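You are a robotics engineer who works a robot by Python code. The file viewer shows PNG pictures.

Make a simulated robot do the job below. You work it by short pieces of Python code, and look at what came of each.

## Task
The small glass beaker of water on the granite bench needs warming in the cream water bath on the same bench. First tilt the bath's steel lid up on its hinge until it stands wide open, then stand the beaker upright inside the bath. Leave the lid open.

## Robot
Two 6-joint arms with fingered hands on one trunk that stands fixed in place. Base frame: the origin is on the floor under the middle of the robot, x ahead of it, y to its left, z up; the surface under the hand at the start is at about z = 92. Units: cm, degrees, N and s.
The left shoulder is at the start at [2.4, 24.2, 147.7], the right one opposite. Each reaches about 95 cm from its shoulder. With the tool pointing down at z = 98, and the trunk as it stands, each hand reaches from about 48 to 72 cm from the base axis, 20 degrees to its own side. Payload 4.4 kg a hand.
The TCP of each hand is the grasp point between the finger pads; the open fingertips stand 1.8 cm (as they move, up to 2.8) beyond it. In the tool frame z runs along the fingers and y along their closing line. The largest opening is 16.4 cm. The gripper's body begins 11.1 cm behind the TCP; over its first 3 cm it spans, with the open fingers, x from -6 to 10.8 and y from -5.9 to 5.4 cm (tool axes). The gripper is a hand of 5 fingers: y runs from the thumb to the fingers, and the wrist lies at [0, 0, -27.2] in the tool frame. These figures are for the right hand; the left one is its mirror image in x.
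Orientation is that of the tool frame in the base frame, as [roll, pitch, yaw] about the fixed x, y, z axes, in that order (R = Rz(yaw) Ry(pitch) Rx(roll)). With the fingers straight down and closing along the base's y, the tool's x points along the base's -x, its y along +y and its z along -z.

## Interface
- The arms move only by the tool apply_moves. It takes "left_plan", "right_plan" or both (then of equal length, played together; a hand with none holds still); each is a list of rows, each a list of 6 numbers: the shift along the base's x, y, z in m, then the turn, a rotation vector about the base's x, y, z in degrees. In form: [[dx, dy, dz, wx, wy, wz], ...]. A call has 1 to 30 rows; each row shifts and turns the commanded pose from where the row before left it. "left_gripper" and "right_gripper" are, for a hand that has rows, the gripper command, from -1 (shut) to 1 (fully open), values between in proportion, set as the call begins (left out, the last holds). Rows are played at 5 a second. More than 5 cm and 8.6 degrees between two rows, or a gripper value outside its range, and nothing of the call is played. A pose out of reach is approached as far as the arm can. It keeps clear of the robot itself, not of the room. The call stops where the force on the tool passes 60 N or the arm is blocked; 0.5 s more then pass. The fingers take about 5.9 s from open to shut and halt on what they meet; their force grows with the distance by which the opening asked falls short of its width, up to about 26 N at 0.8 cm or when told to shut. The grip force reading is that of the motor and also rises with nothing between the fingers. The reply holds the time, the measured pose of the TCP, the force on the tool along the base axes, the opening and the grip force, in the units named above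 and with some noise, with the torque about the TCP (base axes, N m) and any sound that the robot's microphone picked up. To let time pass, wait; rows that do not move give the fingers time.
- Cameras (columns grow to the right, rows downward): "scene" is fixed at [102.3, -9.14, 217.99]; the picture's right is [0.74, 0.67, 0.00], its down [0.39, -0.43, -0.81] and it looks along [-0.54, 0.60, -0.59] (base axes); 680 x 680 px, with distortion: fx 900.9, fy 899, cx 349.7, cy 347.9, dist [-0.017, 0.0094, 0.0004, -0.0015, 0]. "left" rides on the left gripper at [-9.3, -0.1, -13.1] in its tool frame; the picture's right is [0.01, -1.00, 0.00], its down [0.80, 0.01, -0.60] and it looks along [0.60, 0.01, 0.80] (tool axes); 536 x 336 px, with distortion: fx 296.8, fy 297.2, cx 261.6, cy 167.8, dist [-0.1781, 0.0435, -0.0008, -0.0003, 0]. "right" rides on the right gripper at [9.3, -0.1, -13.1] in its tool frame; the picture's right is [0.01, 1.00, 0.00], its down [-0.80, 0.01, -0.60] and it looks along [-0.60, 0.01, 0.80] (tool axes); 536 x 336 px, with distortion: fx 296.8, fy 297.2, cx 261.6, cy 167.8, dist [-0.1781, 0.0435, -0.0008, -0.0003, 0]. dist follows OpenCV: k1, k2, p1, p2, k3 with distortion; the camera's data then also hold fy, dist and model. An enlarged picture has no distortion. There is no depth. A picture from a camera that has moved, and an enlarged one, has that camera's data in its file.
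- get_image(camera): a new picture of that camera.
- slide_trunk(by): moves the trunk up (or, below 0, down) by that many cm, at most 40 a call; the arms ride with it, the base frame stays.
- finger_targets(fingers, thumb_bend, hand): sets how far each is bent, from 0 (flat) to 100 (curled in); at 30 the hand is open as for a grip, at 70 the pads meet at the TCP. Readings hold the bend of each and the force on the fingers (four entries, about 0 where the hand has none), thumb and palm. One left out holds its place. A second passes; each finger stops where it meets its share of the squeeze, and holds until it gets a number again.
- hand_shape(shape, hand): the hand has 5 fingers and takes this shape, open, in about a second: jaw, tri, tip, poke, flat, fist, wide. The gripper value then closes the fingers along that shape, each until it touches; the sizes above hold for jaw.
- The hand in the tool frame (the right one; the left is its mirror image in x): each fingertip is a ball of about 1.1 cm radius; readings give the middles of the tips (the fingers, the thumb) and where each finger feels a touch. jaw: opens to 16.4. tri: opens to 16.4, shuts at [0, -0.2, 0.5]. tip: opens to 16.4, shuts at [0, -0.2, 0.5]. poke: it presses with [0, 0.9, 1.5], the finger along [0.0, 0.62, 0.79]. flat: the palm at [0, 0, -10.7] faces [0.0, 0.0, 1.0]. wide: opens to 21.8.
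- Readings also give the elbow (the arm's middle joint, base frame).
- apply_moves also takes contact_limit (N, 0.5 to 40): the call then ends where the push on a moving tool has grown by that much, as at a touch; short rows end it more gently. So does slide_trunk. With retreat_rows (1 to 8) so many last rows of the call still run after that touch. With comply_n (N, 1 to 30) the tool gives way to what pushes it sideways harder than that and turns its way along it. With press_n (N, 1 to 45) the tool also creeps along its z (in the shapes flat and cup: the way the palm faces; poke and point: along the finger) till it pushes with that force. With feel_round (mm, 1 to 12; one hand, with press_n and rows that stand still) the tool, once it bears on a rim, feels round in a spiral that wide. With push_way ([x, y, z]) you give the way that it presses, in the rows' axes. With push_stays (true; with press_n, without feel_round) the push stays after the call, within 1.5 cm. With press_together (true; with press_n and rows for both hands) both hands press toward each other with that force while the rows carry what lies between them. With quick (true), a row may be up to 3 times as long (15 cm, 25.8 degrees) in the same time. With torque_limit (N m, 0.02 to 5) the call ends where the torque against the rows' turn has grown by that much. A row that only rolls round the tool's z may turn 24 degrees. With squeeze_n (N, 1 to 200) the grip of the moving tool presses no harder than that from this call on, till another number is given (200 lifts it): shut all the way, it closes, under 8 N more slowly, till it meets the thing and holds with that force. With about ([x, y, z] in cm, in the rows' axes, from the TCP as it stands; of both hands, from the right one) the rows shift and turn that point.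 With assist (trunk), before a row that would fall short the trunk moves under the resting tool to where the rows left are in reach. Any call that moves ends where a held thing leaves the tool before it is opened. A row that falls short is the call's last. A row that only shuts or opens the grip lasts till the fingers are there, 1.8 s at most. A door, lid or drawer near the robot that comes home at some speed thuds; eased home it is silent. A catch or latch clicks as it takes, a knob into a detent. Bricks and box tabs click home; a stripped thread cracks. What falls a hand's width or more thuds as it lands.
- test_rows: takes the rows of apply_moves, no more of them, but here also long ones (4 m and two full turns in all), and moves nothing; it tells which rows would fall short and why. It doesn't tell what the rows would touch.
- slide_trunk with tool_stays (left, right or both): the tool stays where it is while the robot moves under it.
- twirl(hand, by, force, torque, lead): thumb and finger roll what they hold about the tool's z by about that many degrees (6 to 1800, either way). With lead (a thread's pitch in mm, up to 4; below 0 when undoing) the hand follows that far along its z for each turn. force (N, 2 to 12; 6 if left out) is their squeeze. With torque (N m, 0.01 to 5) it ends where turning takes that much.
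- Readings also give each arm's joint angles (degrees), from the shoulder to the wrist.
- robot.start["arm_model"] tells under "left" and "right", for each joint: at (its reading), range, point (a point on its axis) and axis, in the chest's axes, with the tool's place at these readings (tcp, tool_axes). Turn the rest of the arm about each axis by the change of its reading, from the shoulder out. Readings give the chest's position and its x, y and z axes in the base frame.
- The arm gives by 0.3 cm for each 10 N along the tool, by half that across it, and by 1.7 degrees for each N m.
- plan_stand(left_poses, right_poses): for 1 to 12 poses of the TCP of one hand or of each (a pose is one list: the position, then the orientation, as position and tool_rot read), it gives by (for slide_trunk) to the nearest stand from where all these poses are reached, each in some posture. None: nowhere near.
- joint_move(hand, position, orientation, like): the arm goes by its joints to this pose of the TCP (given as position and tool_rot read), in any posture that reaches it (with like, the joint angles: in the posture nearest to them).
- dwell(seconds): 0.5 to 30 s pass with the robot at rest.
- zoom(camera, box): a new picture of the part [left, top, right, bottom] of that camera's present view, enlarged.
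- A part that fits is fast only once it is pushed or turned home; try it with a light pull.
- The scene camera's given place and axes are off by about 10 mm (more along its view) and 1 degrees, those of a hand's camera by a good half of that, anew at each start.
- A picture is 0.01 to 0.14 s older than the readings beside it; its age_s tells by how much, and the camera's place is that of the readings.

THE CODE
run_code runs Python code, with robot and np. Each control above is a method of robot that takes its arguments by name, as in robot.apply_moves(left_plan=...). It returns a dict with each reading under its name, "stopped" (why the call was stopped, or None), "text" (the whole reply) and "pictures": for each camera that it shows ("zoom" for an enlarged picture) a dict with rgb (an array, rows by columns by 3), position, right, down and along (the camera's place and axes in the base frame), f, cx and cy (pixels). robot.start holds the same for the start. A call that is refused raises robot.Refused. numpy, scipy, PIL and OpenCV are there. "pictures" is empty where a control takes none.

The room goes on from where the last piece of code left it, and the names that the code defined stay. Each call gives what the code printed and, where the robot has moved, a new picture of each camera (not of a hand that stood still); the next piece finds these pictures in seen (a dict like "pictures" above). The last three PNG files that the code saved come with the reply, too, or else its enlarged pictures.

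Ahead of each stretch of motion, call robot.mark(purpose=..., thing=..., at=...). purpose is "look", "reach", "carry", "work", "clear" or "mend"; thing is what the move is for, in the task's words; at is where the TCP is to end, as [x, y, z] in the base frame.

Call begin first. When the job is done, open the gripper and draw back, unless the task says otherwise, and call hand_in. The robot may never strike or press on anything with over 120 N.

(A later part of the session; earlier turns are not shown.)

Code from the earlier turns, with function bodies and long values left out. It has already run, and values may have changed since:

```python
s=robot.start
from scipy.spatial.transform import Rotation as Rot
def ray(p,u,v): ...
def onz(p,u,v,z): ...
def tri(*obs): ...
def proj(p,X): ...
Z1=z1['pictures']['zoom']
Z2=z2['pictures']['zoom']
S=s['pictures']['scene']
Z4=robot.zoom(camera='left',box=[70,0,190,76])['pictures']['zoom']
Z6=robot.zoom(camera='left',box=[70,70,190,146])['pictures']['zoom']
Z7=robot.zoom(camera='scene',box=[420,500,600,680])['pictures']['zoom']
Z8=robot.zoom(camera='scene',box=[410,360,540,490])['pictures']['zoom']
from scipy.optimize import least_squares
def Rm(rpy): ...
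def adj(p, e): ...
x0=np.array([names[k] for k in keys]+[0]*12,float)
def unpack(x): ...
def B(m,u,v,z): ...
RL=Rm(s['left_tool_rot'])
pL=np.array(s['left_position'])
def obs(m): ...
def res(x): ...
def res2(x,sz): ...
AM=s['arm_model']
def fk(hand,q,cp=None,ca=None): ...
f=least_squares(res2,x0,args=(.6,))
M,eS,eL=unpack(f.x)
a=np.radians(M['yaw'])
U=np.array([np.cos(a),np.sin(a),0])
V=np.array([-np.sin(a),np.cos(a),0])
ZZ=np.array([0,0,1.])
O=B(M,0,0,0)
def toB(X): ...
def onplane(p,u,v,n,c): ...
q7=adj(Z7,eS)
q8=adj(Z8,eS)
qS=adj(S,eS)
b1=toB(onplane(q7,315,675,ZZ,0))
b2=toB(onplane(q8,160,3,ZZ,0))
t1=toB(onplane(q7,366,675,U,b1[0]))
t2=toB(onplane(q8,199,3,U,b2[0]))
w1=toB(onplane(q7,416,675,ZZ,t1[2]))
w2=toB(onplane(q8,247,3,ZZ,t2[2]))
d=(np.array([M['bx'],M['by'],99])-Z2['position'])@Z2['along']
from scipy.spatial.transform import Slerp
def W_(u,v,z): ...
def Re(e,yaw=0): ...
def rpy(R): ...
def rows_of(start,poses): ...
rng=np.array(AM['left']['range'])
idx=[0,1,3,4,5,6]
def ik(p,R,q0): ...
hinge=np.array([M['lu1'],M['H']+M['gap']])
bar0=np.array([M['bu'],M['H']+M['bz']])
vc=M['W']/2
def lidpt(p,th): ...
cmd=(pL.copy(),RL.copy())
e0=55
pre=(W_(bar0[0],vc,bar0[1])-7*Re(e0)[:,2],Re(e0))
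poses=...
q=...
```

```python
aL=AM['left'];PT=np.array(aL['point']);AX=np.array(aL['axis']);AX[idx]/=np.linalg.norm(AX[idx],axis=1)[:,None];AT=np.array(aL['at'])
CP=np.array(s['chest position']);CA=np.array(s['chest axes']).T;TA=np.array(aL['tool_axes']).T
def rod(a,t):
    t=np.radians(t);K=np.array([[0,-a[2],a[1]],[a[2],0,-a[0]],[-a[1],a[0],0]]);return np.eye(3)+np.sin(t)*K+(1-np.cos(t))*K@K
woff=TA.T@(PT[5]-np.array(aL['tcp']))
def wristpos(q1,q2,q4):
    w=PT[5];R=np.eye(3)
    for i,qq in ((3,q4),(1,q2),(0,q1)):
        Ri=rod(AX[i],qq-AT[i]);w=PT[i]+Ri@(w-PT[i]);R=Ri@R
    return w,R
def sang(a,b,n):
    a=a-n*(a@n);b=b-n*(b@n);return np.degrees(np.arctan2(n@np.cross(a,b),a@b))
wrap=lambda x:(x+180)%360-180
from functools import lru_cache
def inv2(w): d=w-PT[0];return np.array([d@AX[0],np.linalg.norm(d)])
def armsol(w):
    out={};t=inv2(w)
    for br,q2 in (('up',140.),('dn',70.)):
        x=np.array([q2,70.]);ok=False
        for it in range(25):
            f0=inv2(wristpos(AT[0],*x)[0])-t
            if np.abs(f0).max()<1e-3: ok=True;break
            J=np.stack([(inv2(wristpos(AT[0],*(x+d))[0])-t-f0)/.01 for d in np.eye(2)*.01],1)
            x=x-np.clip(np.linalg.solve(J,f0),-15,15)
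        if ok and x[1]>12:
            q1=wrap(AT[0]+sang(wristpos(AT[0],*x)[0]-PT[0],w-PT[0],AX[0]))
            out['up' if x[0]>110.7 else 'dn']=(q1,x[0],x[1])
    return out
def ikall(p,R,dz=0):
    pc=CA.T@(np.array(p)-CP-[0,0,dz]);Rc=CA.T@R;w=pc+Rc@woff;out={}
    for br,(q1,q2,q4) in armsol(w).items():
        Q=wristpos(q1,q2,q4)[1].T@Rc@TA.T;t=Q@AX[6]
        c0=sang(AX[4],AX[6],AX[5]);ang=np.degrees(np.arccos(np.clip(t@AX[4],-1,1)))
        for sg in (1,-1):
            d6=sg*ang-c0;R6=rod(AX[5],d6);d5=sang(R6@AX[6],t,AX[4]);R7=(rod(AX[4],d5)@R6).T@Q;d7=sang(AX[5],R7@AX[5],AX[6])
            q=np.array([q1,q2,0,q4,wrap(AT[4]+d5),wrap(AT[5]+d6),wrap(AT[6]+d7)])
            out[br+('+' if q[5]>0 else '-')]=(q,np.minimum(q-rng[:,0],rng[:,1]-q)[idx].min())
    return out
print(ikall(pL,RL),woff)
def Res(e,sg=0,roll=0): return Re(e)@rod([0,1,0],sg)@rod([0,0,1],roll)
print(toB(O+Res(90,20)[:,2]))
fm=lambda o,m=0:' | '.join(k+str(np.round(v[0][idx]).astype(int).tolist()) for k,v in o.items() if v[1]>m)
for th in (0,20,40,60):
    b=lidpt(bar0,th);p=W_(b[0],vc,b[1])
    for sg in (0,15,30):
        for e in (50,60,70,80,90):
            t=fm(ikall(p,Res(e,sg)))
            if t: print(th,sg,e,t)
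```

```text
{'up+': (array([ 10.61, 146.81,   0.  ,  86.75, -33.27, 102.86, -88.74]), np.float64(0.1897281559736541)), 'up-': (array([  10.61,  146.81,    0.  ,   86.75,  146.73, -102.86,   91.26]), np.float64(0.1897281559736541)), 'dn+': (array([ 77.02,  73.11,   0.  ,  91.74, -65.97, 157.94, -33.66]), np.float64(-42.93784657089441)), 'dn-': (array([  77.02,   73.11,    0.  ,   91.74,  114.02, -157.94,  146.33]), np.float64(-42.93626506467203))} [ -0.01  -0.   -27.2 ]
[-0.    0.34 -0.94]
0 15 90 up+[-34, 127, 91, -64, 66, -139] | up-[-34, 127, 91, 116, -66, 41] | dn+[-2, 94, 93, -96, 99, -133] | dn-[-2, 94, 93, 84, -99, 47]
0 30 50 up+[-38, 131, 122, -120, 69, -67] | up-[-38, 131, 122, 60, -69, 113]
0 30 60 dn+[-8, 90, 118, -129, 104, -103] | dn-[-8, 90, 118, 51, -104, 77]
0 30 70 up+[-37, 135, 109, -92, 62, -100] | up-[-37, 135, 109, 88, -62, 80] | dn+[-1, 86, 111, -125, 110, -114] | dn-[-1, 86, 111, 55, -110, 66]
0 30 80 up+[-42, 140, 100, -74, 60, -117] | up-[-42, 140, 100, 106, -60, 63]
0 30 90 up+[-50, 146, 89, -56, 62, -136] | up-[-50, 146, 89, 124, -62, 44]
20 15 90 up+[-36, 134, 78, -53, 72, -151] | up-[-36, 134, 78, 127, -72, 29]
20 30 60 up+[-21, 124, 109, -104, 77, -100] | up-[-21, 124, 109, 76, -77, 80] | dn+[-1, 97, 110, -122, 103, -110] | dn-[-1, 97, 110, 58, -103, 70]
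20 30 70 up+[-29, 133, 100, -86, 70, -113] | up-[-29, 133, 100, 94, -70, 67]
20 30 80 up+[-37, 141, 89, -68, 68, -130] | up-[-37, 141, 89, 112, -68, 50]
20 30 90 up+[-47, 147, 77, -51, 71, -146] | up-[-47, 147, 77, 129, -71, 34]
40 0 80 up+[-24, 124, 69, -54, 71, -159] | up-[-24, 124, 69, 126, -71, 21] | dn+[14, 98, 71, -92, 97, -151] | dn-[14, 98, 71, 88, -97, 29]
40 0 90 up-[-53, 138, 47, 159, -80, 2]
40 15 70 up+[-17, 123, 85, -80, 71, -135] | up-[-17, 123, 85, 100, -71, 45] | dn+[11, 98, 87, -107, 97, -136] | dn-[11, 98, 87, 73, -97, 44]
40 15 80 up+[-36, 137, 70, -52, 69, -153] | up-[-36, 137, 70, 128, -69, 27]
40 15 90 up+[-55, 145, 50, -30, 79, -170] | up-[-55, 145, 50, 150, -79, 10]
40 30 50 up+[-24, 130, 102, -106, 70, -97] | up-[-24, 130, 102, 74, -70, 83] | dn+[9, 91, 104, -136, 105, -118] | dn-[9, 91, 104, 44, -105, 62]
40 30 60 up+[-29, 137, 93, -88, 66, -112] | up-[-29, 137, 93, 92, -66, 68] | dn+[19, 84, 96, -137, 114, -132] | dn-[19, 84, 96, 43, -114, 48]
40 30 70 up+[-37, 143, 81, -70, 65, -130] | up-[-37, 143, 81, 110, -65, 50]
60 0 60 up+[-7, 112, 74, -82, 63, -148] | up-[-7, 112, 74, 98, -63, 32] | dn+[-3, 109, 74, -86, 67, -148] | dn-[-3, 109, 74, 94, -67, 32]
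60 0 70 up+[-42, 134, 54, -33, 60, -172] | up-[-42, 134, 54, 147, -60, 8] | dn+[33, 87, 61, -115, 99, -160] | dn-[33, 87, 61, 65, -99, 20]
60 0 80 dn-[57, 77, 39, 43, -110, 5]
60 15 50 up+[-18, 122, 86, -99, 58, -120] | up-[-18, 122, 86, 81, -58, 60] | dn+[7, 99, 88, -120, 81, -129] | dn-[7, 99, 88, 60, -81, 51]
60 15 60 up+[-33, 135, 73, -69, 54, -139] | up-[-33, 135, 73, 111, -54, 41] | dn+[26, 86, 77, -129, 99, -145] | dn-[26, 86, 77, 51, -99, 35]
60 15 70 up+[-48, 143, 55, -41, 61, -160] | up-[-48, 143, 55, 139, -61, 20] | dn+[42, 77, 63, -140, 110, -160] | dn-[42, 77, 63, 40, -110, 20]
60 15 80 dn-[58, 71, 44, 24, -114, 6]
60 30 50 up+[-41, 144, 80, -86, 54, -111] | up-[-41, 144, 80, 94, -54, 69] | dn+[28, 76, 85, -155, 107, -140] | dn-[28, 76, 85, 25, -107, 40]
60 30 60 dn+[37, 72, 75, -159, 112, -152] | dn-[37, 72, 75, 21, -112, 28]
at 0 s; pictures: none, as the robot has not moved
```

```python
def lidpose(th,back=0):
    e=np.interp(th,[0,20,45,60],[77,80,80,75]);sg=np.interp(th,[0,20,45,60],[24,17,3,-3])
    b=lidpt(bar0,th);R=Res(e,sg,180)
    return W_(b[0],vc-1,b[1])-back*R[:,2],R
for th,bk in [(0,7),(0,0),(10,0),(20,0),(30,0),(40,0),(50,0),(55,0),(60,0)]:
    print(th,bk,fm(ikall(*lidpose(th,bk))))
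def tiltR(t,az):
    # wrist leans by t toward azimuth az; camera on the upper side
    a=np.radians(az);t=np.radians(t);h=np.array([np.cos(a),np.sin(a),0]);z=-np.sin(t)*h-np.cos(t)*ZZ;x=np.cos(t)*h-np.sin(t)*ZZ
    return np.stack([x,np.cross(z,x),z],1)
for t in (0,10,20,30):
  for az in (0,-45):
    for n,p in dict(bk=W_(-19.9,64.3,5),bkup=W_(-19.9,64.3,14),rim=W_(-5,12,31),over=W_(13,19,31),inside=W_(13,19,10)).items():
        o=ikall(p,tiltR(t,az));print(t,az,n,fm({k:v for k,v in o.items() if '+' in k},-30))
def smooth(n):
    t=np.arange(1,n+1)/n;v=np.minimum(1,np.minimum(t-.5/n,1-t+.5/n)/.22);v=np.sin(v*np.pi/2)**1.5;return np.cumsum(v)/v.sum()
def jpath(a,b,n,br):
    qa=ikall(*a)[br][0];qb=ikall(*b)[br][0];out=[]
    for t in smooth(n):
        p,R,_=fk('left',qa+(qb-qa)*t);out.append((p,Rot.from_matrix(R).as_matrix()))
    out[-1]=b;return out
path1=jpath(cmd,lidpose(0,7),25,'up+')
print(np.array([toB(p) for p,R in path1])[::3]);r1=np.array(rows_of(cmd,path1));print(np.linalg.norm(r1[:,3:],axis=1).max())
print(robot.test_rows(left_plan=rows_of(cmd,path1[1::2]+[lidpose(0,7)]+[lidpose(t) for t in range(0,61,5)]))['text'])
```

```text
0 7 up+[-21, 129, 107, -81, 74, 66] | up-[-21, 129, 107, 99, -74, -114] | dn+[8, 92, 108, -108, 113, 63] | dn-[8, 92, 108, 72, -113, -117]
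0 0 up+[-33, 130, 104, -83, 63, 66] | up-[-33, 130, 104, 97, -63, -114] | dn+[-1, 91, 106, -113, 104, 61] | dn-[-1, 91, 106, 67, -104, -119]
10 0 up+[-23, 123, 99, -83, 73, 58] | up-[-23, 123, 99, 97, -73, -122] | dn+[-1, 98, 101, -103, 98, 56] | dn-[-1, 98, 101, 77, -98, -124]
20 0 up+[-21, 124, 91, -76, 73, 48] | up-[-21, 124, 91, 104, -73, -132] | dn+[6, 97, 93, -101, 102, 49] | dn-[6, 97, 93, 79, -102, -131]
30 0 up+[-22, 125, 82, -67, 72, 37] | up-[-22, 125, 82, 113, -72, -143] | dn+[12, 96, 85, -100, 102, 41] | dn-[12, 96, 85, 80, -102, -139]
40 0 up+[-31, 131, 69, -50, 69, 23] | up-[-31, 131, 69, 130, -69, -157] | dn+[24, 90, 73, -106, 107, 31] | dn-[24, 90, 73, 74, -107, -149]
50 0 up+[-42, 136, 56, -32, 68, 10] | up-[-42, 136, 56, 148, -68, -170] | dn+[35, 85, 62, -114, 108, 22] | dn-[35, 85, 62, 66, -108, -158]
55 0 up+[-48, 138, 49, -24, 68, 4] | dn+[39, 84, 57, -118, 107, 18] | dn-[39, 84, 57, 62, -107, -162]
60 0 up+[-56, 139, 40, -14, 69, -2] | dn+[44, 82, 51, -122, 105, 14] | dn-[44, 82, 51, 58, -105, -166]
0 0 bk dn+[-68, 71, 57, -42, 43, 1]
0 0 bkup dn+[-92, 86, 67, -7, 40, -16]
0 0 rim 
0 0 over up+[-38, 123, 77, -46, 63, 65] | dn+[-5, 98, 79, -81, 87, 77]
0 0 inside up+[-93, 152, 62, 22, 40, 26] | dn+[1, 68, 71, -111, 84, 73]
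0 -45 bk dn+[-68, 71, 57, -42, 43, -44]
0 -45 bkup dn+[-92, 86, 67, -7, 40, -61]
0 -45 rim 
0 -45 over up+[-38, 123, 77, -46, 63, 20] | dn+[-5, 98, 79, -81, 87, 32]
0 -45 inside up+[-93, 152, 62, 22, 40, -19] | dn+[1, 68, 71, -111, 84, 28]
10 0 bk dn+[-67, 74, 62, -61, 43, 20]
10 0 bkup dn+[-95, 93, 71, -16, 35, -2]
10 0 rim 
10 0 over up+[-57, 139, 65, -26, 67, 55] | dn+[17, 82, 71, -105, 112, 75]
10 0 inside dn+[13, 62, 61, -124, 97, 68]
10 -45 bk dn+[-75, 75, 71, -59, 29, -22]
10 -45 bkup 
10 -45 rim 
10 -45 over up+[-45, 133, 77, -45, 61, 24] | dn+[8, 87, 81, -102, 103, 37]
10 -45 inside up+[-91, 156, 63, 6, 38, -3] | dn+[6, 63, 72, -126, 93, 31]
20 0 bk dn+[-63, 75, 64, -79, 50, 36]
20 0 bkup dn+[-93, 97, 73, -35, 36, 18]
20 0 rim up+[-27, 128, 107, -55, 74, 96] | dn+[1, 93, 109, -81, 109, 110]
20 0 over up+[-72, 149, 51, -16, 78, 50] | dn+[30, 72, 61, -125, 126, 67]
20 0 inside dn+[24, 56, 48, -138, 105, 62]
20 -45 bk dn+[-76, 77, 80, -95, 25, 16]
20 -45 bkup 
20 -45 rim up+[-19, 124, 121, -75, 76, 72]
20 -45 over up+[-52, 142, 77, -45, 61, 29] | dn+[17, 78, 82, -120, 117, 36]
20 -45 inside up+[-92, 162, 62, -7, 40, 13] | dn+[11, 57, 72, -141, 101, 31]
30 0 bk dn+[-55, 74, 64, -95, 61, 46]
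30 0 bkup dn+[-84, 95, 74, -62, 46, 40]
30 0 rim up+[-44, 147, 98, -37, 72, 83] | dn+[14, 73, 102, -92, 135, 112]
30 0 over up+[-89, 156, 30, -8, 94, 46] | dn+[40, 64, 49, -147, 133, 56]
30 0 inside dn+[41, 51, 21, -157, 103, 52]
30 -45 bk dn+[-74, 76, 87, -125, 35, 44]
30 -45 bkup 
30 -45 rim up+[-35, 150, 117, -61, 61, 68] | dn+[13, 69, 120, -110, 140, 74]
30 -45 over up+[-58, 150, 76, -46, 62, 33] | dn+[22, 69, 82, -139, 127, 31]
30 -45 inside up+[-95, 167, 57, -17, 45, 25] | dn+[16, 51, 69, -157, 108, 29]
[[-6.67  3.5  67.22]
 [-4.74  4.19 64.74]
 [-1.51  5.7  60.1 ]
 [ 1.27  7.48 55.39]
 [ 3.53  9.36 50.75]
 [ 5.25 11.24 46.19]
 [ 6.43 13.05 41.72]
 [ 7.01 14.55 37.75]
 [ 7.09 14.99 36.52]]
7.8022039871152336
every row is in reach
left fingertips at the last pose, as now bent (base frame): [[36.5, 74.8, 135.0], [38.5, 72.7, 135.1], [40.5, 70.7, 135.3], [42.5, 68.7, 135.4], [52.4, 84.7, 140.4]]
at 0 s; pictures: scene
```

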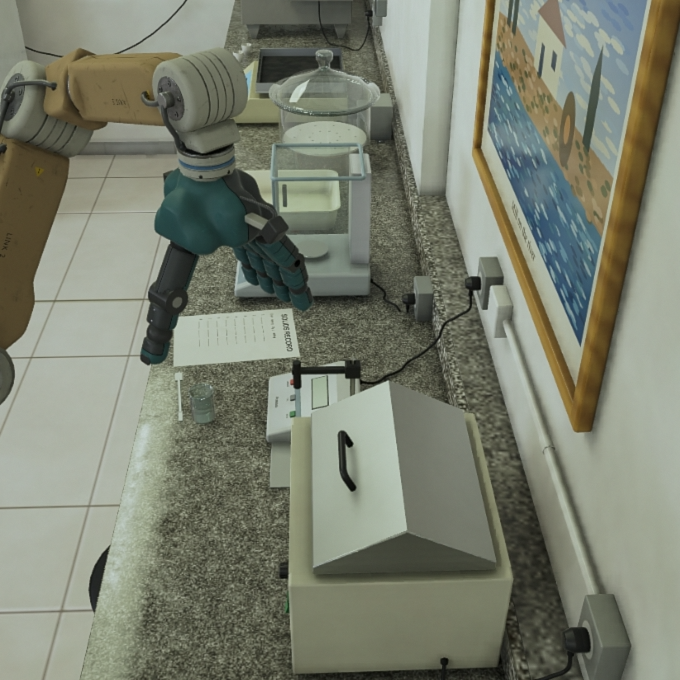

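```python
q1_=adj(Z1,eS)
for n,(u,v) in dict(phtop=(114,52),post=(249,50)).items(): print(n,toB(onplane(q1_,u,v,V,49.7)))
for n,(u,v,z) in dict(ph1=(267,443,2),ph2=(269,376,3),bal=(235,297,0),bal2=(371,294,0),pap1=(174,366,0),pap2=(295,309,0)).items(): print(n,toB(onplane(qS,u,v,ZZ,z)))
print('spat',toB([M['sx'],M['sy'],M['z0']]),toB([M['s2x'],M['s2y'],M['z0']]))
def fkv(Q,dz=0):
    n=len(Q);R=np.tile(np.eye(3),(n,1,1));t=np.zeros((n,3));el=None
    for j,i in enumerate(idx):
        if i==3: el=R@PT[3]+t
        Ri=Rot.from_rotvec(np.radians(Q[:,j]-AT[i])[:,None]*AX[i]).as_matrix()
        t=t+np.einsum('nij,nj->ni',R,PT[i]-Ri@PT[i]);R=R@Ri
    return (R@np.array(aL['tcp'])+t)@CA.T+CP+[0,0,dz],CA@R@TA,el@CA.T+CP+[0,0,dz]
def sdbox(X,lo,hi):
    lo=np.array(lo,float);hi=np.array(hi,float);d=np.abs(X-(lo+hi)/2)-(hi-lo)/2
    return np.linalg.norm(np.maximum(d,0),axis=-1)+np.minimum(d.max(-1),0)
SPH=np.array([[0,0,0,3.5],[0,3.5,-5,3],[0,-3.5,-5,3],[4,6,-6,2.5],[-4,6,-6,2.5],[0,0,-13,7],[-9.3,0,-13.1,2.3],[0,0,-20,4.5],[0,0,-27.2,6]])
FLOOR=6;THO=75
def clear(X):
    t=np.radians(THO);d=X[...,[0,2]]-hinge;L=np.stack([d[...,0]*np.cos(t)-d[...,1]*np.sin(t),X[...,1],d[...,0]*np.sin(t)+d[...,1]*np.cos(t)],-1)
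    return np.stack([sdbox(X,[-.5,0,-20],[4.5,38,22]),sdbox(X,[29.5,0,-20],[33,38,22]),sdbox(X,[0,0,-20],[33,3,22]),sdbox(X,[0,35,-20],[33,38,22]),sdbox(L,[-27,1.4,0],[0,36.4,9]),
      sdbox(X,[-1,48,-20],[16,52,25]),sdbox(X,[-6,52,-20],[14,76,8])],-1)
def plan_carry(t,az0,az1,psi=0,end=(16,19),N=16,dz=0,verbose=True):
    g=np.array([-np.sin(np.radians(t))*np.cos(np.radians(psi)),-np.sin(np.radians(t))*np.sin(np.radians(psi)),-np.cos(np.radians(t))])
    way=np.array([[-19.9,64.3,5],[-19,60,8],[-14,40,17],[-7,28,29],[4,22,31],[end[0]-2,end[1],27],[end[0],end[1],FLOOR+5]])
    k=np.linspace(0,len(way)-1,N);P0=np.stack([np.interp(k,range(len(way)),way[:,i]) for i in range(3)],1)
    Q0=[];q=np.array([-55,74,0,64,-95,61,46-psi])
    for p,az in zip(P0,np.linspace(az0,az1,N)):
        o=ikall(W_(*p),tiltR(t,az)@rod([0,0,1],-psi),dz)
        if 'dn+' in o: q=o['dn+'][0]
        Q0.append(q[idx])
    Q0=np.array(Q0);Q0[:,3]=np.where(Q0[:,3]>100,Q0[:,3]-360,Q0[:,3])
    lo=np.array([-61,0,22,-158,14,-165]);hi=np.array([160,101,135,158,110,165])
    def parts(x):
        Q=x.reshape(N,6);p,R,el=fkv(Q,dz);pb=toB(p);up=R@g
        X=toB(p[:,None]+np.einsum('nij,kj->nki',R,SPH[:,:3]));c=clear(X).min(-1)-SPH[:,3]
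        cb=clear(pb-[0,0,2.8]).min(-1)-3.3
        return Q,pb,up,c,cb,R
    def r(x):
        Q,pb,up,c,cb,R=parts(x)
        return np.r_[(up[:,:2]*100).ravel(),5*(pb[0]-way[0]),3*(pb[1,2]-7),[.3,.3,3]*(pb[-1]-way[-1]),2*(pb[-2,:2]-pb[-1,:2]),.05*(pb-P0).ravel(),
          np.maximum(lo-Q,0).ravel(),np.maximum(Q-hi,0).ravel(),2*np.maximum(2.5-c,0).ravel(),2*np.maximum(3-cb,0),.06*np.diff(Q,axis=0).ravel(),.1*np.diff(Q,2,axis=0).ravel(),.25*np.diff(pb,axis=0).ravel()]
    f=least_squares(r,Q0.ravel(),max_nfev=60);Q,pb,up,c,cb,R=parts(f.x)
    az=np.degrees(np.arctan2(-R[:,1,2],-R[:,0,2]))
    print('t',t,az0,az1,'cost',round(f.cost,1),'viol',round(max((lo-Q).max(),(Q-hi).max()),1),'clr',round(c.min(),1),round(cb.min(),1),'az',az[[0,N//2,-1]],'end',pb[-1])
    if verbose: print(np.c_[pb,az,Q].round(0))
    return Q
import time;t0=time.time()
for t in (10,20,30):
    for a0,a1 in ((30,-100),(45,120),(30,20)):
        plan_carry(t,a0,a1,verbose=False)
print(time.time()-t0)
```

```text
phtop [ 1.02 49.7  25.33]
post [11.53 49.7  25.26]
ph1 [-5.79 52.99  2.  ]
ph2 [-5.98 74.24  3.  ]
bal [-16.08 111.95   0.  ]
bal2 [ 19.3  112.27   0.  ]
pap1 [-28.44  82.67   0.  ]
pap2 [ -0.48 105.8    0.  ]
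spat [-24.68  62.78   0.  ] [-26.71  77.1    0.  ]
t 10 30 -100 cost 80.5 viol 0.3 clr 1.7 2.8 az [  45.07  -16.75 -101.86] end [16.69 23.4  11.07]
t 10 45 120 cost 88.4 viol 0.3 clr 1.4 2.0 az [ 45.75  45.7  104.33] end [13.9  21.19 11.03]
t 10 30 20 cost 80.2 viol 0.5 clr 1.5 1.5 az [28.7   4.46 73.03] end [11.7  23.63 11.38]
t 20 30 -100 cost 83.8 viol 0.7 clr 1.3 1.8 az [ 25.22   3.75 -95.32] end [17.63 22.02 11.06]
t 20 45 120 cost 90.9 viol 0.6 clr 1.6 2.1 az [ 44.84  54.85 113.59] end [13.89 20.62 11.01]
t 20 30 20 cost 128.6 viol 1.5 clr -1.7 2.2 az [  6.97  14.09 -50.09] end [15.67 22.7  11.1 ]
t 30 30 -100 cost 93.0 viol 1.0 clr 1.1 1.7 az [ 28.41   5.64 -94.76] end [18.61 20.97 11.07]
t 30 45 120 cost 50.5 viol 0.1 clr 2.1 2.4 az [  1.35  78.62 113.76] end [12.41 19.65 11.03]
t 30 30 20 cost 288.8 viol 9.8 clr -1.2 1.6 az [ 26.82  58.33 -16.04] end [13.12 29.84 11.  ]
15.118645429611206
at 0 s; pictures: none, as the robot has not moved
```

```python
def show(r):
    print({k:r[k] for k in r if k.startswith('left') or k in('t','stopped','chest position')});print('bath frame',toB(r['left_position']))
def go(poses,**kw):
    global cmd,last
    last=robot.apply_moves(left_plan=rows_of(cmd,poses),**kw)
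    cmd=(np.array(poses[-1][0]),poses[-1][1])
    meas=(np.array(last['left_position']),Rm(last['left_tool_rot']))
    print('err',meas[0]-cmd[0],Rot.from_matrix(meas[1]@cmd[1].T).as_rotvec(degrees=True))
    if last['stopped']: cmd=meas
    show(last);return last
robot.mark(purpose='reach',thing="bath's steel lid",at=lidpose(0)[0].tolist())
r=robot.hand_shape(shape='tri',hand='left');show(r)
r=go(path1,left_gripper=-0.55)
print(r['text'])
Za=robot.zoom(camera='scene',box=[220,280,450,510])['pictures']['zoom']
Zb=robot.zoom(camera='left',box=[150,10,380,200])['pictures']['zoom']
```

```text
{'stopped': None, 't': 0.9, 'left_position': [32.48, 44.47, 159.97], 'left_tool_rot': [180.0, -0.1, 179.9], 'left_contact_force': [0.3, 0.2, 0.9], 'left_torque': [-0.02, 0.03, 0.03], 'left_opening': 16.38, 'left_finger_force': 0.2, 'left_shape': 'tri', 'left_bend': [30.0, 30.0], 'left_finger forces': [0.0, 0.0, 0.0, 0.0, 0.0, 0.0], 'left_fingertips': [[-4.24, 9.3, 0.61], [-1.4, 9.3, 0.64], [1.4, 9.25, 0.62], [4.21, 9.31, 0.62], [0.03, -9.73, 0.29]], 'left_joint angles': [13.2, 145.8, 0.0, 88.2, -34.0, 103.9, -87.2], 'left_elbow': [0.26, 44.01, 176.85], 'chest position': [0.75, 0.27, 147.52]}
bath frame [-6.76  3.44 67.26]
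err [ 0.3  -0.14 -0.13] [-0.09  0.01 -0.12]
{'stopped': None, 't': 6.4, 'left_position': [34.43, 62.29, 129.11], 'left_tool_rot': [-165.9, 23.3, -39.5], 'left_contact_force': [-0.2, -0.4, 0.3], 'left_torque': [-0.04, 0.01, 0.0], 'left_opening': 3.73, 'left_finger_force': 0.1, 'left_shape': 'tri', 'left_bend': [61.0, 61.0], 'left_finger forces': [0.0, 0.0, 0.0, 0.1, 0.0, 0.0], 'left_fingertips': [[-4.31, 2.98, 0.63], [-1.37, 3.07, 0.61], [1.42, 3.05, 0.6], [4.3, 2.9, 0.59], [0.1, -3.24, 0.31]], 'left_joint angles': [-16.9, 125.0, 0.0, 108.4, -84.1, 78.7, 66.9], 'left_elbow': [7.46, 53.41, 166.67], "left joints allow a turn about the tool's z of": [230.0, -100.0], 'chest position': [0.92, 0.32, 147.55]}
bath frame [ 7.21 14.68 36.4 ]
t: 6.4
left_position: [34.43, 62.29, 129.11]
left_tool_rot: [-165.9, 23.3, -39.5]
left_contact_force: [-0.2, -0.4, 0.3]
left_torque: [-0.04, 0.01, 0.0]
left_opening: 3.73
left_finger_force: 0.1
left_shape: tri
left_bend: [61.0, 61.0]
left_finger forces: [0.0, 0.0, 0.0, 0.1, 0.0, 0.0]
left_fingertips: [[-4.31, 2.98, 0.63], [-1.37, 3.07, 0.61], [1.42, 3.05, 0.6], [4.3, 2.9, 0.59], [0.1, -3.24, 0.31]]
left_joint angles: [-16.9, 125.0, 0.0, 108.4, -84.1, 78.7, 66.9]
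left_elbow: [7.46, 53.41, 166.67]
right_position: [66.2, -24.18, 110.12]
right_tool_rot: [-179.8, -0.1, -179.9]
right_contact_force: [-0.1, -0.9, 0.9]
right_torque: [0.02, 0.02, 0.01]
right_opening: 16.35
right_finger_force: 0.1
right_shape: jaw
right_bend: [30.0, 30.0]
right_finger forces: [0.0, 0.0, 0.0, 0.0, 0.0, 0.0]
right_fingertips: [[4.33, 9.23, 0.67], [1.34, 9.3, 0.7], [-1.38, 9.32, 0.76], [-4.28, 9.31, 0.68], [-0.02, -9.57, 0.4]]
right_joint angles: [53.1, 14.3, 0.0, 57.0, 16.3, -108.5, -82.3]
right_elbow: [33.61, -27.81, 129.98]
left joints allow a turn about the tool's z of: [230.0, -100.0]
trunk travel left (down, up): [-72.8, 1.4]
chest position: [0.92, 0.32, 147.55]
chest axes: [[1.0, 0.0, -0.0056], [0.0, 1.0, -0.0025], [0.0056, 0.0025, 1.0]]
at 6 s; pictures: scene, left, 017_zoom.png, 018_zoom.png
```

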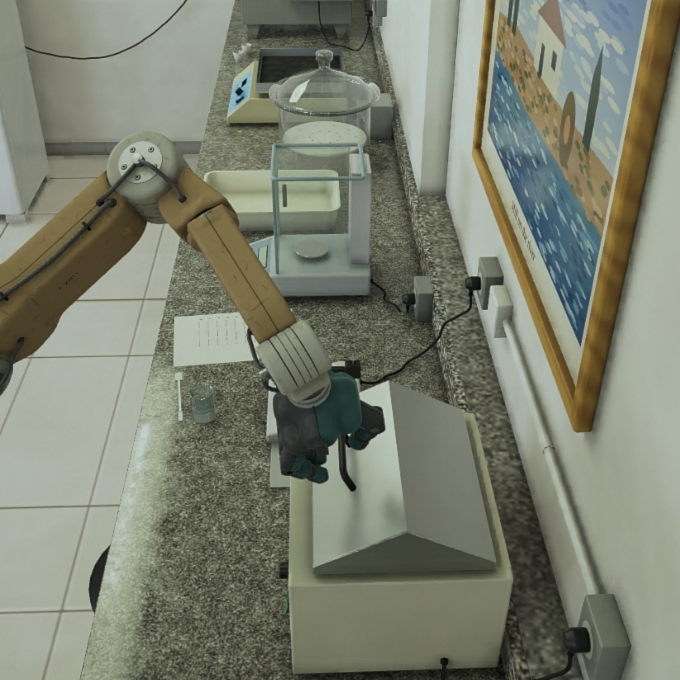

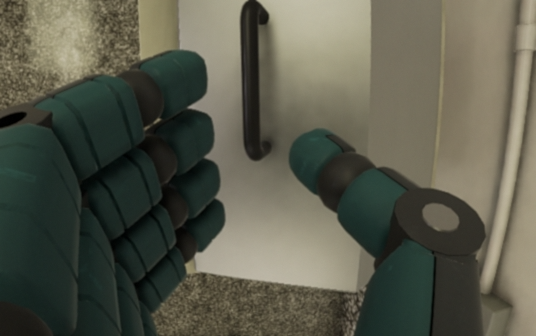

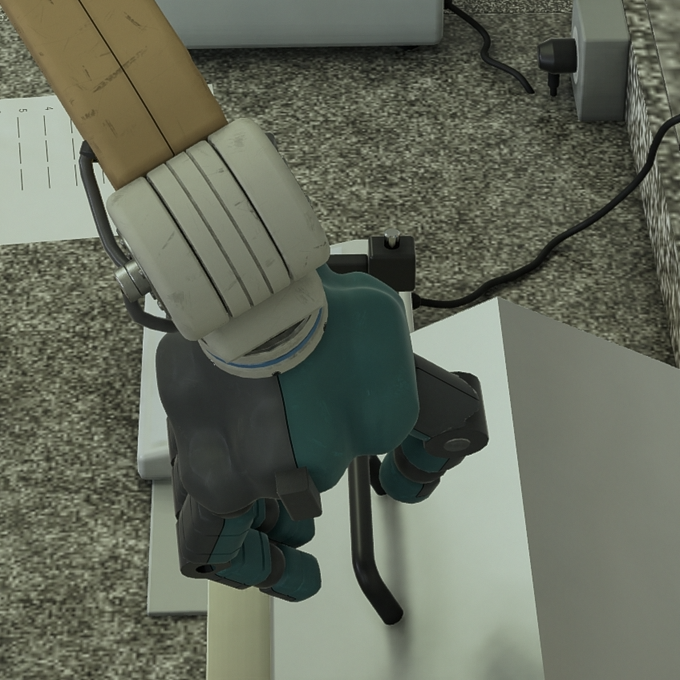

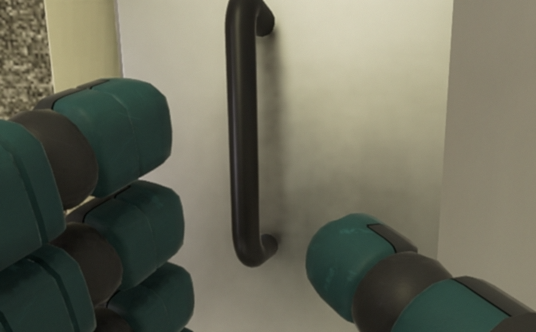

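```python
L1=seen['left'];S1=seen['scene']
Zc=robot.zoom(camera='left',box=[170,190,400,336])['pictures']['zoom']
Zd=robot.zoom(camera='left',box=[200,0,320,76])['pictures']['zoom']
Ze=robot.zoom(camera='left',box=[220,105,350,187])['pictures']['zoom']
m=M;H=m['H'];c=m['W']/2
for n,X in dict(ff=B(m,m['fu'],c+m['hv'],H+m['fz']),fn=B(m,m['fu'],c-m['hv'],H+m['fz']),cf=B(m,m['bu'],c+m['hv2'],H+m['bz']),cn=B(m,m['bu'],c-m['hv2'],H+m['bz']),lid=B(m,m['lu0'],m['W']-m['lv'],H+m['sk']),ridge=B(m,m['ru'],m['W']-m['lv'],H+m['rh'])).items():
    print(n,[proj(adj(p,eL),X)[0].round(0) for p in (Zc,Zd,Ze)])
tp=np.array(r['left_fingertips'])@Rm(r['left_tool_rot']).T+r['left_position']
print(proj(adj(Zb,eL),tp),proj(Zb,tp),proj(adj(Za,eS),tp))
```

```text
ff [array([ 223., -350.]), array([294., 106.]), array([ 192., -347.])]
fn [array([227., -79.]), array([302., 625.]), array([200., 187.])]
cf [array([ 199., -363.]), array([248.,  82.]), array([ 144., -372.])]
cn [array([206., -75.]), array([261., 633.]), array([157., 195.])]
lid [array([  19., -707.]), array([ -97., -577.]), array([ -210., -1049.])]
ridge [array([ 484., -842.]), array([ 794., -836.]), array([  706., -1316.])]
[[137.54 130.37]
 [151.37 226.1 ]
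 [164.91 297.71]
 [179.72 357.68]
 [356.8  267.81]] [[156.44 139.61]
 [166.51 227.7 ]
 [177.14 294.65]
 [189.44 351.44]
 [357.45 268.22]] [[276.13 418.23]
 [280.33 469.8 ]
 [286.45 519.47]
 [295.41 571.37]
 [403.01 470.26]]
at 6 s; pictures: 020_zoom.png, 021_zoom.png, 022_zoom.png
```

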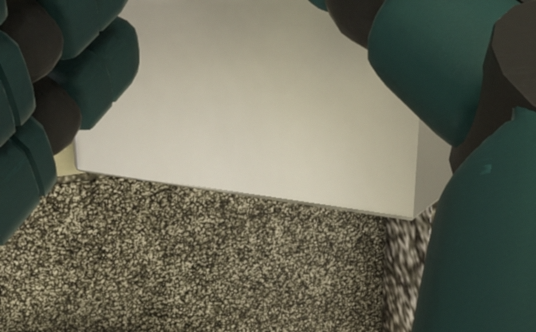

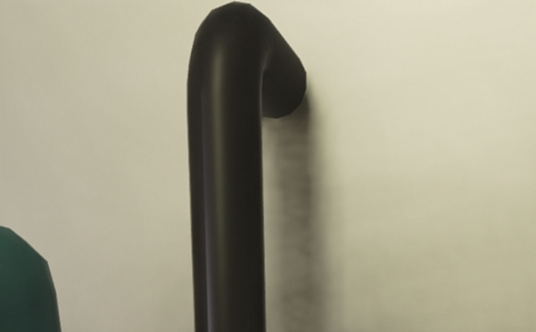

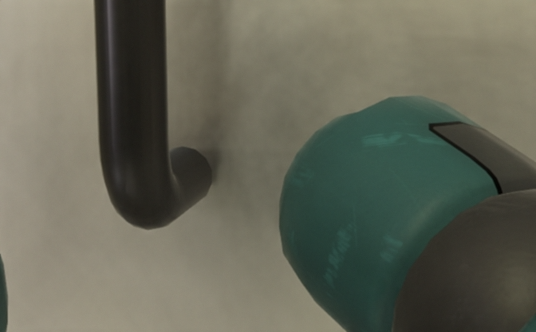

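```python
obs0=obs
def obs(m):
    sc,le=obs0(m);H=m['H'];c=m['W']/2
    sc=sc+[(Za,296,573,tp[3]),(Za,405,476,tp[4])]
    le=le+[(Zd,274,87,B(m,m['fu'],c+m['hv'],H+m['fz'])),(Ze,186,174,B(m,m['fu'],c-m['hv'],H+m['fz'])),(Zd,225,62,B(m,m['bu'],c+m['hv2'],H+m['bz'])),(Ze,136,180,B(m,m['bu'],c-m['hv2'],H+m['bz'])),
      (Zc,78,166,B(m,m['lu0'],m['lv'],H+m['sk'])),(Zc,414,217,B(m,m['ru'],m['lv'],H+m['rh'])),(Zb,358,266,tp[4])]
    return sc,le
f=least_squares(res2,x0,args=(.6,));M,eS,eL=unpack(f.x);print(f.cost,{k:round(float(v),2) for k,v in M.items()},eS,eL);print(f.fun)
oldbar=W_(bar0[0],vc,bar0[1])
def setframe():
    global U,V,O,hinge,bar0,vc
    a=np.radians(M['yaw']);U=np.array([np.cos(a),np.sin(a),0]);V=np.array([-np.sin(a),np.cos(a),0]);O=B(M,0,0,0)
    hinge=np.array([M['lu1'],M['H']+M['gap']]);bar0=np.array([M['bu'],M['H']+M['bz']]);vc=M['W']/2
setframe();print(oldbar,W_(bar0[0],vc,bar0[1]))
print('bar d',73/Zd['f']*((W_(bar0[0],vc+2,bar0[1])-Zd['position'])@Zd['along']))
al=np.arctan2(M['rh']-M['sk'],M['ru']-M['lu0']);nS=np.array([-np.sin(al),np.cos(al)]);pS=np.array([M['lu0'],M['H']+M['sk']]);print(np.degrees(al),(bar0-pS)@nS)
def handclear(pose,th,half):
    p,R=pose
    pts=np.array([[x,half+1.1,.65] for x in(-4.3,-1.4,1.4,4.3)]+[[0,-half-1.3,.3],[4.3,half+3.1,-1.2],[4.3,half*.6+5.6,-4.4],[0,-half*.6-5.8,-4.4]]);rad=np.array([1.1]*5+[1.1,1.3,1.5])
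    X=toB(p+pts@R.T);L=np.array([lidpt(x[[0,2]],-th) for x in X]);return (L-pS)@nS-rad
for th,h in((0,1.9),(0,.6),(20,.6),(40,.6),(50,.6),(55,.6),(60,.6)): print(th,h,handclear(lidpose(th),th,h))
```

```text
21.616304514362934 {'x': 39.49, 'y': 46.84, 'yaw': 45.06, 'D': 32.93, 'W': 37.58, 'H': 21.8, 'z0': 92.85, 'lu0': 3.59, 'lu1': 30.51, 'lv': 1.45, 'sk': 2.04, 'gap': 0.4, 'ru': 17.05, 'rh': 9.22, 'fu': 9.96, 'fz': 5.51, 'hv': 5.03, 'bu': 8.47, 'bz': 8.37, 'hv2': 4.62, 'bx': -20.02, 'by': 78.15, 'bh': 6.9, 'sx': -22.3, 'sy': 73.7, 's2x': -33.88, 's2y': 82.38, 'mx': 6.08, 'my': 73.09, 'mz': 92.75, 'gx': -3.1, 'gy': 88.44, 'gz': 97.04} [ 0.15 -0.14 -2.32 -0.01 -0.19 -0.5 ] [ 0.4   0.05  1.32  0.08 -0.19  0.33]
[ 0.12  0.97  0.52 -0.07 -0.07 -0.76 -0.17 -0.04 -0.28  0.6  -0.48 -0.2
 -0.55 -0.18 -1.16  0.25  0.29 -0.51 -0.29 -0.01  0.3  -0.17 -0.01  0.3
 -0.02  0.   -0.19 -0.89  0.99  0.41  0.35  0.95 -0.3  -0.64  0.12  0.71
 -0.32 -0.28  0.08 -0.07  0.32 -0.62  0.08  0.59 -0.35  0.01 -0.24  0.05
 -0.74  1.45 -1.27 -0.26  2.27 -0.76  0.67  0.31  0.36 -1.16 -0.25 -0.25
 -0.82 -0.28  0.26  0.06  0.42  0.76  0.72 -0.31 -0.43  0.58 -0.03 -0.39
  0.55 -0.23 -0.19  0.47 -0.27 -0.19 -0.2  -0.1   0.6   0.06 -0.06  0.21
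  0.34 -0.14  0.39  0.17  0.16 -0.14 -0.12 -0.23 -0.7  -0.02  0.22 -0.2
 -1.93 -0.02 -0.28 -0.72  1.    0.13  2.63  0.2  -0.46  0.81  1.42  0.33
  0.68]
[ 32.43  66.16 123.  ] [ 32.17  66.11 123.02]
bar d 1.3114016525623189
28.07037276337028 3.2884825867353893
0 1.9 [4.08 2.94 1.85 0.71 1.09 2.86 5.93 3.87]
0 0.6 [3.75 2.61 1.51 0.37 1.43 2.52 5.73 4.07]
20 0.6 [2.77 1.92 1.1  0.25 1.97 1.95 4.74 6.2 ]
40 0.6 [1.36 1.08 0.82 0.55 2.62 1.51 3.42 8.15]
50 0.6 [0.77 0.73 0.69 0.64 2.99 1.08 2.29 8.86]
55 0.6 [0.54 0.58 0.61 0.65 3.19 0.77 1.55 9.13]
60 0.6 [0.35 0.45 0.55 0.66 3.37 0.46 0.79 9.29]
at 6 s; pictures: none, as the robot has not moved
```

```python
def lidpose(th,back=0):
    e=np.interp(th,[0,20,45,60],[82,83,81,76]);sg=np.interp(th,[0,20,45,60],[19.5,13.5,1,-2])
    b=lidpt(bar0,th);R=Res(e,sg,180)
    return W_(b[0],vc-1,b[1])+(np.interp(th,[0,30,55],[.25,.25,0])-back)*R[:,2],R
def line(a,b,n,ts=None):
    sl=Slerp([0,1],Rot.from_matrix([a[1],b[1]]));ts=smooth(n) if ts is None else ts
    return [(a[0]+(b[0]-a[0])*t,sl(min(t,1)).as_matrix()) for t in ts]
for th,h in((0,1.9),(0,.6),(10,.6),(20,.6),(30,.6),(40,.6),(50,.6),(55,.6)): print(th,h,handclear(lidpose(th),th,h),ikall(*lidpose(th))['up+'][0])
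t=robot.test_rows(left_plan=rows_of(cmd,line(cmd,lidpose(0),8)+[lidpose(t) for t in range(5,61,5)]))['text'];print(t)
if t.startswith('every row'):
    r=go(line(cmd,lidpose(0),8),contact_limit=5)
    Zb2=robot.zoom(camera='left',box=[150,70,380,270])['pictures']['zoom']
    Za2=robot.zoom(camera='scene',box=[280,390,400,510])['pictures']['zoom']
```

```text
0 1.9 [3.77 2.86 1.98 1.07 0.6  3.4  6.63 3.08] [-29.89 124.76   0.   100.37 -79.04  66.05  57.16]
0 0.6 [3.32 2.41 1.54 0.63 1.05 2.95 6.36 3.35] [-29.89 124.76   0.   100.37 -79.04  66.05  57.16]
10 0.6 [2.85 2.04 1.26 0.45 1.32 2.56 5.79 4.57] [-18.61 116.96   0.    96.17 -81.33  76.87  51.34]
20 0.6 [2.35 1.67 1.02 0.34 1.62 2.18 5.13 5.71] [-19.6  121.07   0.    88.52 -72.93  75.54  42.89]
30 0.6 [1.65 1.23 0.82 0.4  1.97 1.86 4.4  6.87] [-21.65 123.92   0.    79.75 -63.99  73.29  33.48]
40 0.6 [1.09 0.92 0.76 0.6  2.43 1.63 3.63 7.92] [-30.98 130.01   0.    67.65 -47.58  69.73  20.43]
50 0.6 [0.68 0.68 0.68 0.68 2.92 1.16 2.44 8.77] [-43.04 135.51   0.    54.26 -30.42  68.85   8.23]
55 0.6 [0.55 0.59 0.63 0.67 3.16 0.83 1.68 9.09] [-49.39 137.79   0.    47.5  -22.67  69.07   3.43]
every row is in reach
left fingertips at the last pose, as now bent (base frame): [[40.4, 79.0, 136.8], [42.4, 76.9, 136.9], [44.4, 74.9, 137.0], [46.4, 72.9, 137.1], [47.6, 80.1, 138.7]]
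err [ 0.57 -0.41  0.47] [0.76 0.25 0.28]
{'stopped': "stopped in row 8 (left hand): the force on the tool changed by as much as was asked; the commanded pose now lies on the row's line, as far along as the tool got", 't': 9.9, 'left_position': [33.41, 65.07, 123.25], 'left_tool_rot': [-171.1, 20.0, -41.7], 'left_contact_force': [-0.3, -0.7, 0.8], 'left_torque': [0.0, 0.0, 0.06], 'left_opening': 3.71, 'left_finger_force': 0.0, 'left_shape': 'tri', 'left_bend': [61.0, 61.0], 'left_finger forces': [0.0, 0.0, 0.0, 0.1, 2.0, 0.1], 'left_fingertips': [[-4.31, 2.98, 0.63], [-1.37, 3.07, 0.61], [1.42, 3.05, 0.6], [4.3, 2.9, 0.59], [0.1, -3.24, 0.31]], 'left_touch': [None, None, None, None, [0.92, -3.54, 1.93]], 'left_joint angles': [-24.1, 120.2, 0.0, 103.0, -84.0, 72.3, 60.0], 'left_elbow': [7.22, 55.5, 163.57], "left joints allow a turn about the tool's z of": [230.0, -110.0], 'chest position': [0.9, 0.33, 147.55]}
bath frame [ 8.61 17.18 30.4 ]
at 10 s; pictures: scene, left, 025_zoom.png, 026_zoom.png
```

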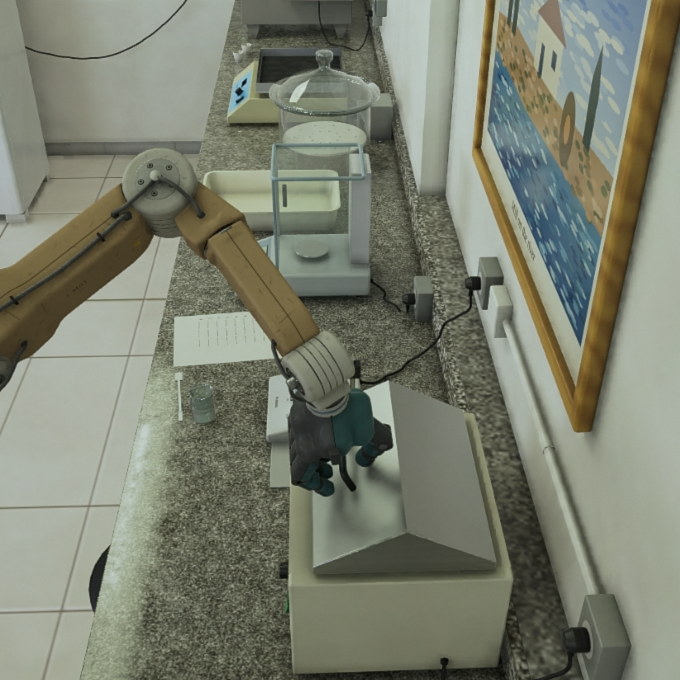

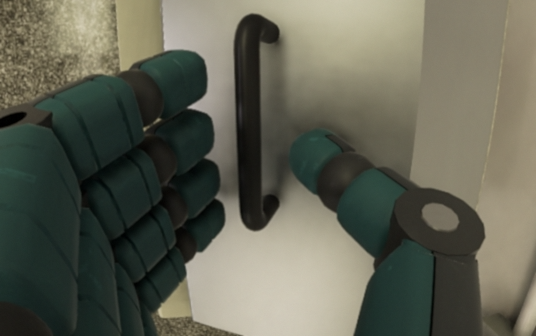

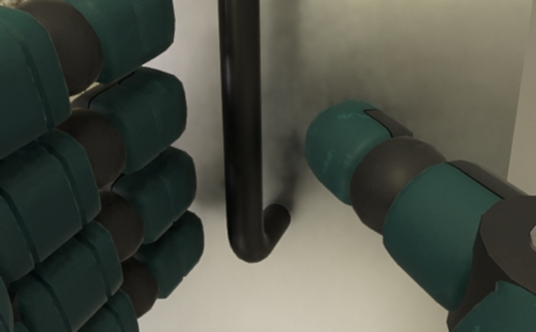

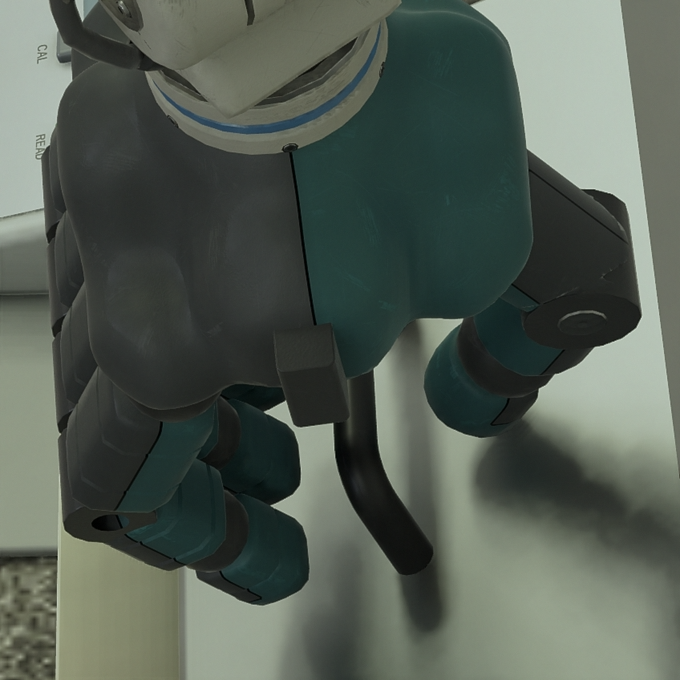

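```python
pm,Rmm=np.array(r['left_position']),Rm(r['left_tool_rot'])
touch=pm+Rmm@np.array(r['left_touch'][4]);tb=toB(touch);print(tb,(tb[[0,2]]-pS)@nS)
L2=seen['left'];m=M;H=m['H'];c=vc
for n,X in dict(ff=B(m,m['fu'],c+m['hv'],H+m['fz']),fn=B(m,m['fu'],c-m['hv'],H+m['fz']),cf=B(m,m['bu'],c+m['hv2'],H+m['bz']),cn=B(m,m['bu'],c-m['hv2'],H+m['bz']),lid=B(m,m['lu0'],m['lv'],H+m['sk'])).items():
    print(n,[proj(adj(p,eL),X)[0].round(1) for p in (L2,Zb2)],Rmm.T@(X-pm))
for o in ([(Zd,225,62),(L2,248,33)],[(Ze,136,180),(Zb2,247,238)],[(Zd,274,87),(L2,270,34)],[(Ze,186,174),(Zb2,275,217)]):
    X,e=tri(*[(adj(p,eL),u,v) for p,u,v in o]);print(toB(X),Rmm.T@(X-pm),e)
```

```text
[12.42 16.99 28.81] 0.22918847803078768
ff [array([270.7,  32. ]), array([276.8, -60.5])] [-5.1  -0.91  5.36]
fn [array([272.1, 201. ]), array([278.4, 214.1])] [ 4.34 -0.88  1.87]
cf [array([249.5,  31. ]), array([241.9, -62.3])] [-5.77  0.15  2.35]
cn [array([253.9, 216.5]), array([249.5, 238.8])] [ 2.89  0.18 -0.84]
lid [array([194.3, 318.2]), array([149.3, 413.2])] [16.73  5.97 -0.03]
[ 8.35 23.26 30.59] [-5.78  0.21  1.9 ] [0.01, 0.01]
[ 8.4  14.2  30.17] [ 2.86  0.25 -0.85] [0.01, 0.01]
[ 9.76 23.63 27.97] [-5.16 -0.81  4.64] [0.04, 0.04]
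[ 9.77 13.91 27.95] [ 3.97 -0.78  1.3 ] [0.05, 0.05]
at 10 s; pictures: none, as the robot has not moved
```

```python
r=go([cmd],left_gripper=-1,squeeze_n=14)
Zb3=robot.zoom(camera='left',box=[150,70,380,270])['pictures']['zoom']
```

```text
err [-0.1   0.02 -0.04] [-0.54 -0.19  0.4 ]
{'stopped': None, 't': 12.5, 'left_position': [33.31, 65.09, 123.21], 'left_tool_rot': [-171.4, 19.5, -41.4], 'left_contact_force': [0.0, -2.6, 0.3], 'left_mean force': [-0.71, -0.94, 0.2], 'left_torque': [-0.01, 0.01, 0.27], 'left_opening': 0.69, 'left_finger_force': 14.5, 'left_shape': 'tri', 'left_bend': [69.0, 68.0], 'left_finger forces': [2.9, 9.4, 0.0, 0.0, 10.4, 0.1], 'left_fingertips': [[-4.32, 1.39, 0.58], [-1.46, 1.46, 0.63], [1.47, 1.47, 0.58], [4.3, 1.41, 0.55], [0.0, -1.68, 0.31]], 'left_touch': [[-4.21, 0.61, 0.99], [-1.43, 0.61, 0.48], None, None, [-0.07, -0.61, -0.05]], 'left_joint angles': [-23.5, 119.3, 0.0, 102.8, -84.0, 72.9, 59.9], 'left_elbow': [6.86, 55.61, 163.34], "left joints allow a turn about the tool's z of": [230.0, -110.0], 'chest position': [0.9, 0.3, 147.55]}
bath frame [ 8.56 17.26 30.36]
at 13 s; pictures: scene, left, 029_zoom.png
```

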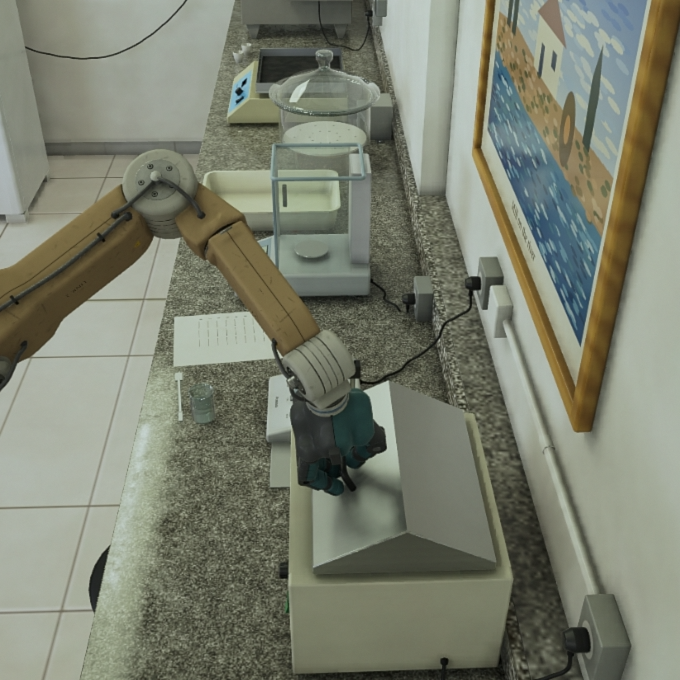

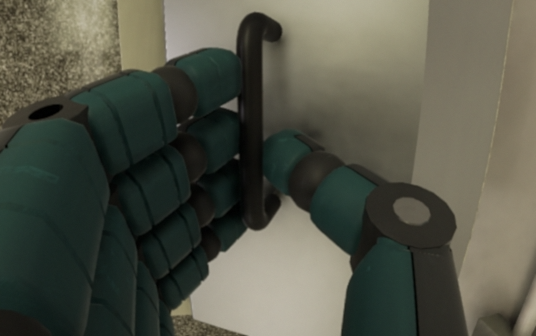

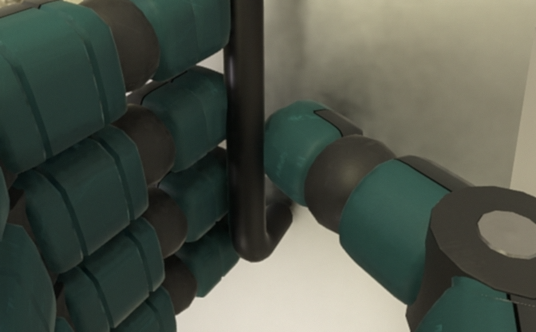

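```python
off=cmd[0]-lidpose(0)[0];print(off)
def arc(t0,t1,n):
    out=[]
    for t in smooth(n):
        th=t0+(t1-t0)*t;p,R=lidpose(th);out.append((p+off,R))
    return out
robot.mark(purpose='work',thing="bath's steel lid",at=(lidpose(55)[0]+off).tolist())
r=go(arc(0,18,10))
Zs=robot.zoom(camera='scene',box=[270,320,540,590])['pictures']['zoom']
```

```text
[ 0.57 -0.41  0.47]
err [-0.26 -0.26 -0.18] [-0.85  0.68  0.53]
{'stopped': None, 't': 14.9, 'left_position': [35.67, 67.3, 129.48], 'left_tool_rot': [-173.8, 13.9, -42.9], 'left_contact_force': [-5.8, -8.5, -3.3], 'left_torque': [0.02, 0.2, 0.34], 'left_opening': 0.57, 'left_finger_force': 14.1, 'left_shape': 'tri', 'left_bend': [68.0, 69.0], 'left_finger forces': [4.4, 13.7, 1.2, 1.9, 10.0, 0.0], 'left_fingertips': [[-4.32, 1.55, 0.76], [-1.3, 1.6, 0.65], [1.4, 1.53, 0.67], [4.34, 1.69, 0.72], [0.0, -1.61, 0.3]], 'left_touch': [[-4.2, 0.66, 1.03], [-1.44, 0.7, 0.65], [1.28, 0.65, 0.18], [3.87, 0.58, 0.68], [-0.07, -0.42, 0.23]], 'left_joint angles': [-11.3, 114.1, 0.0, 91.7, -80.2, 84.0, 46.8], 'left_elbow': [5.42, 56.56, 161.46], "left joints allow a turn about the tool's z of": [220.0, -120.0], 'chest position': [0.68, 0.22, 147.44]}
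bath frame [11.79 17.15 36.63]
at 15 s; pictures: scene, left, 032_zoom.png
```

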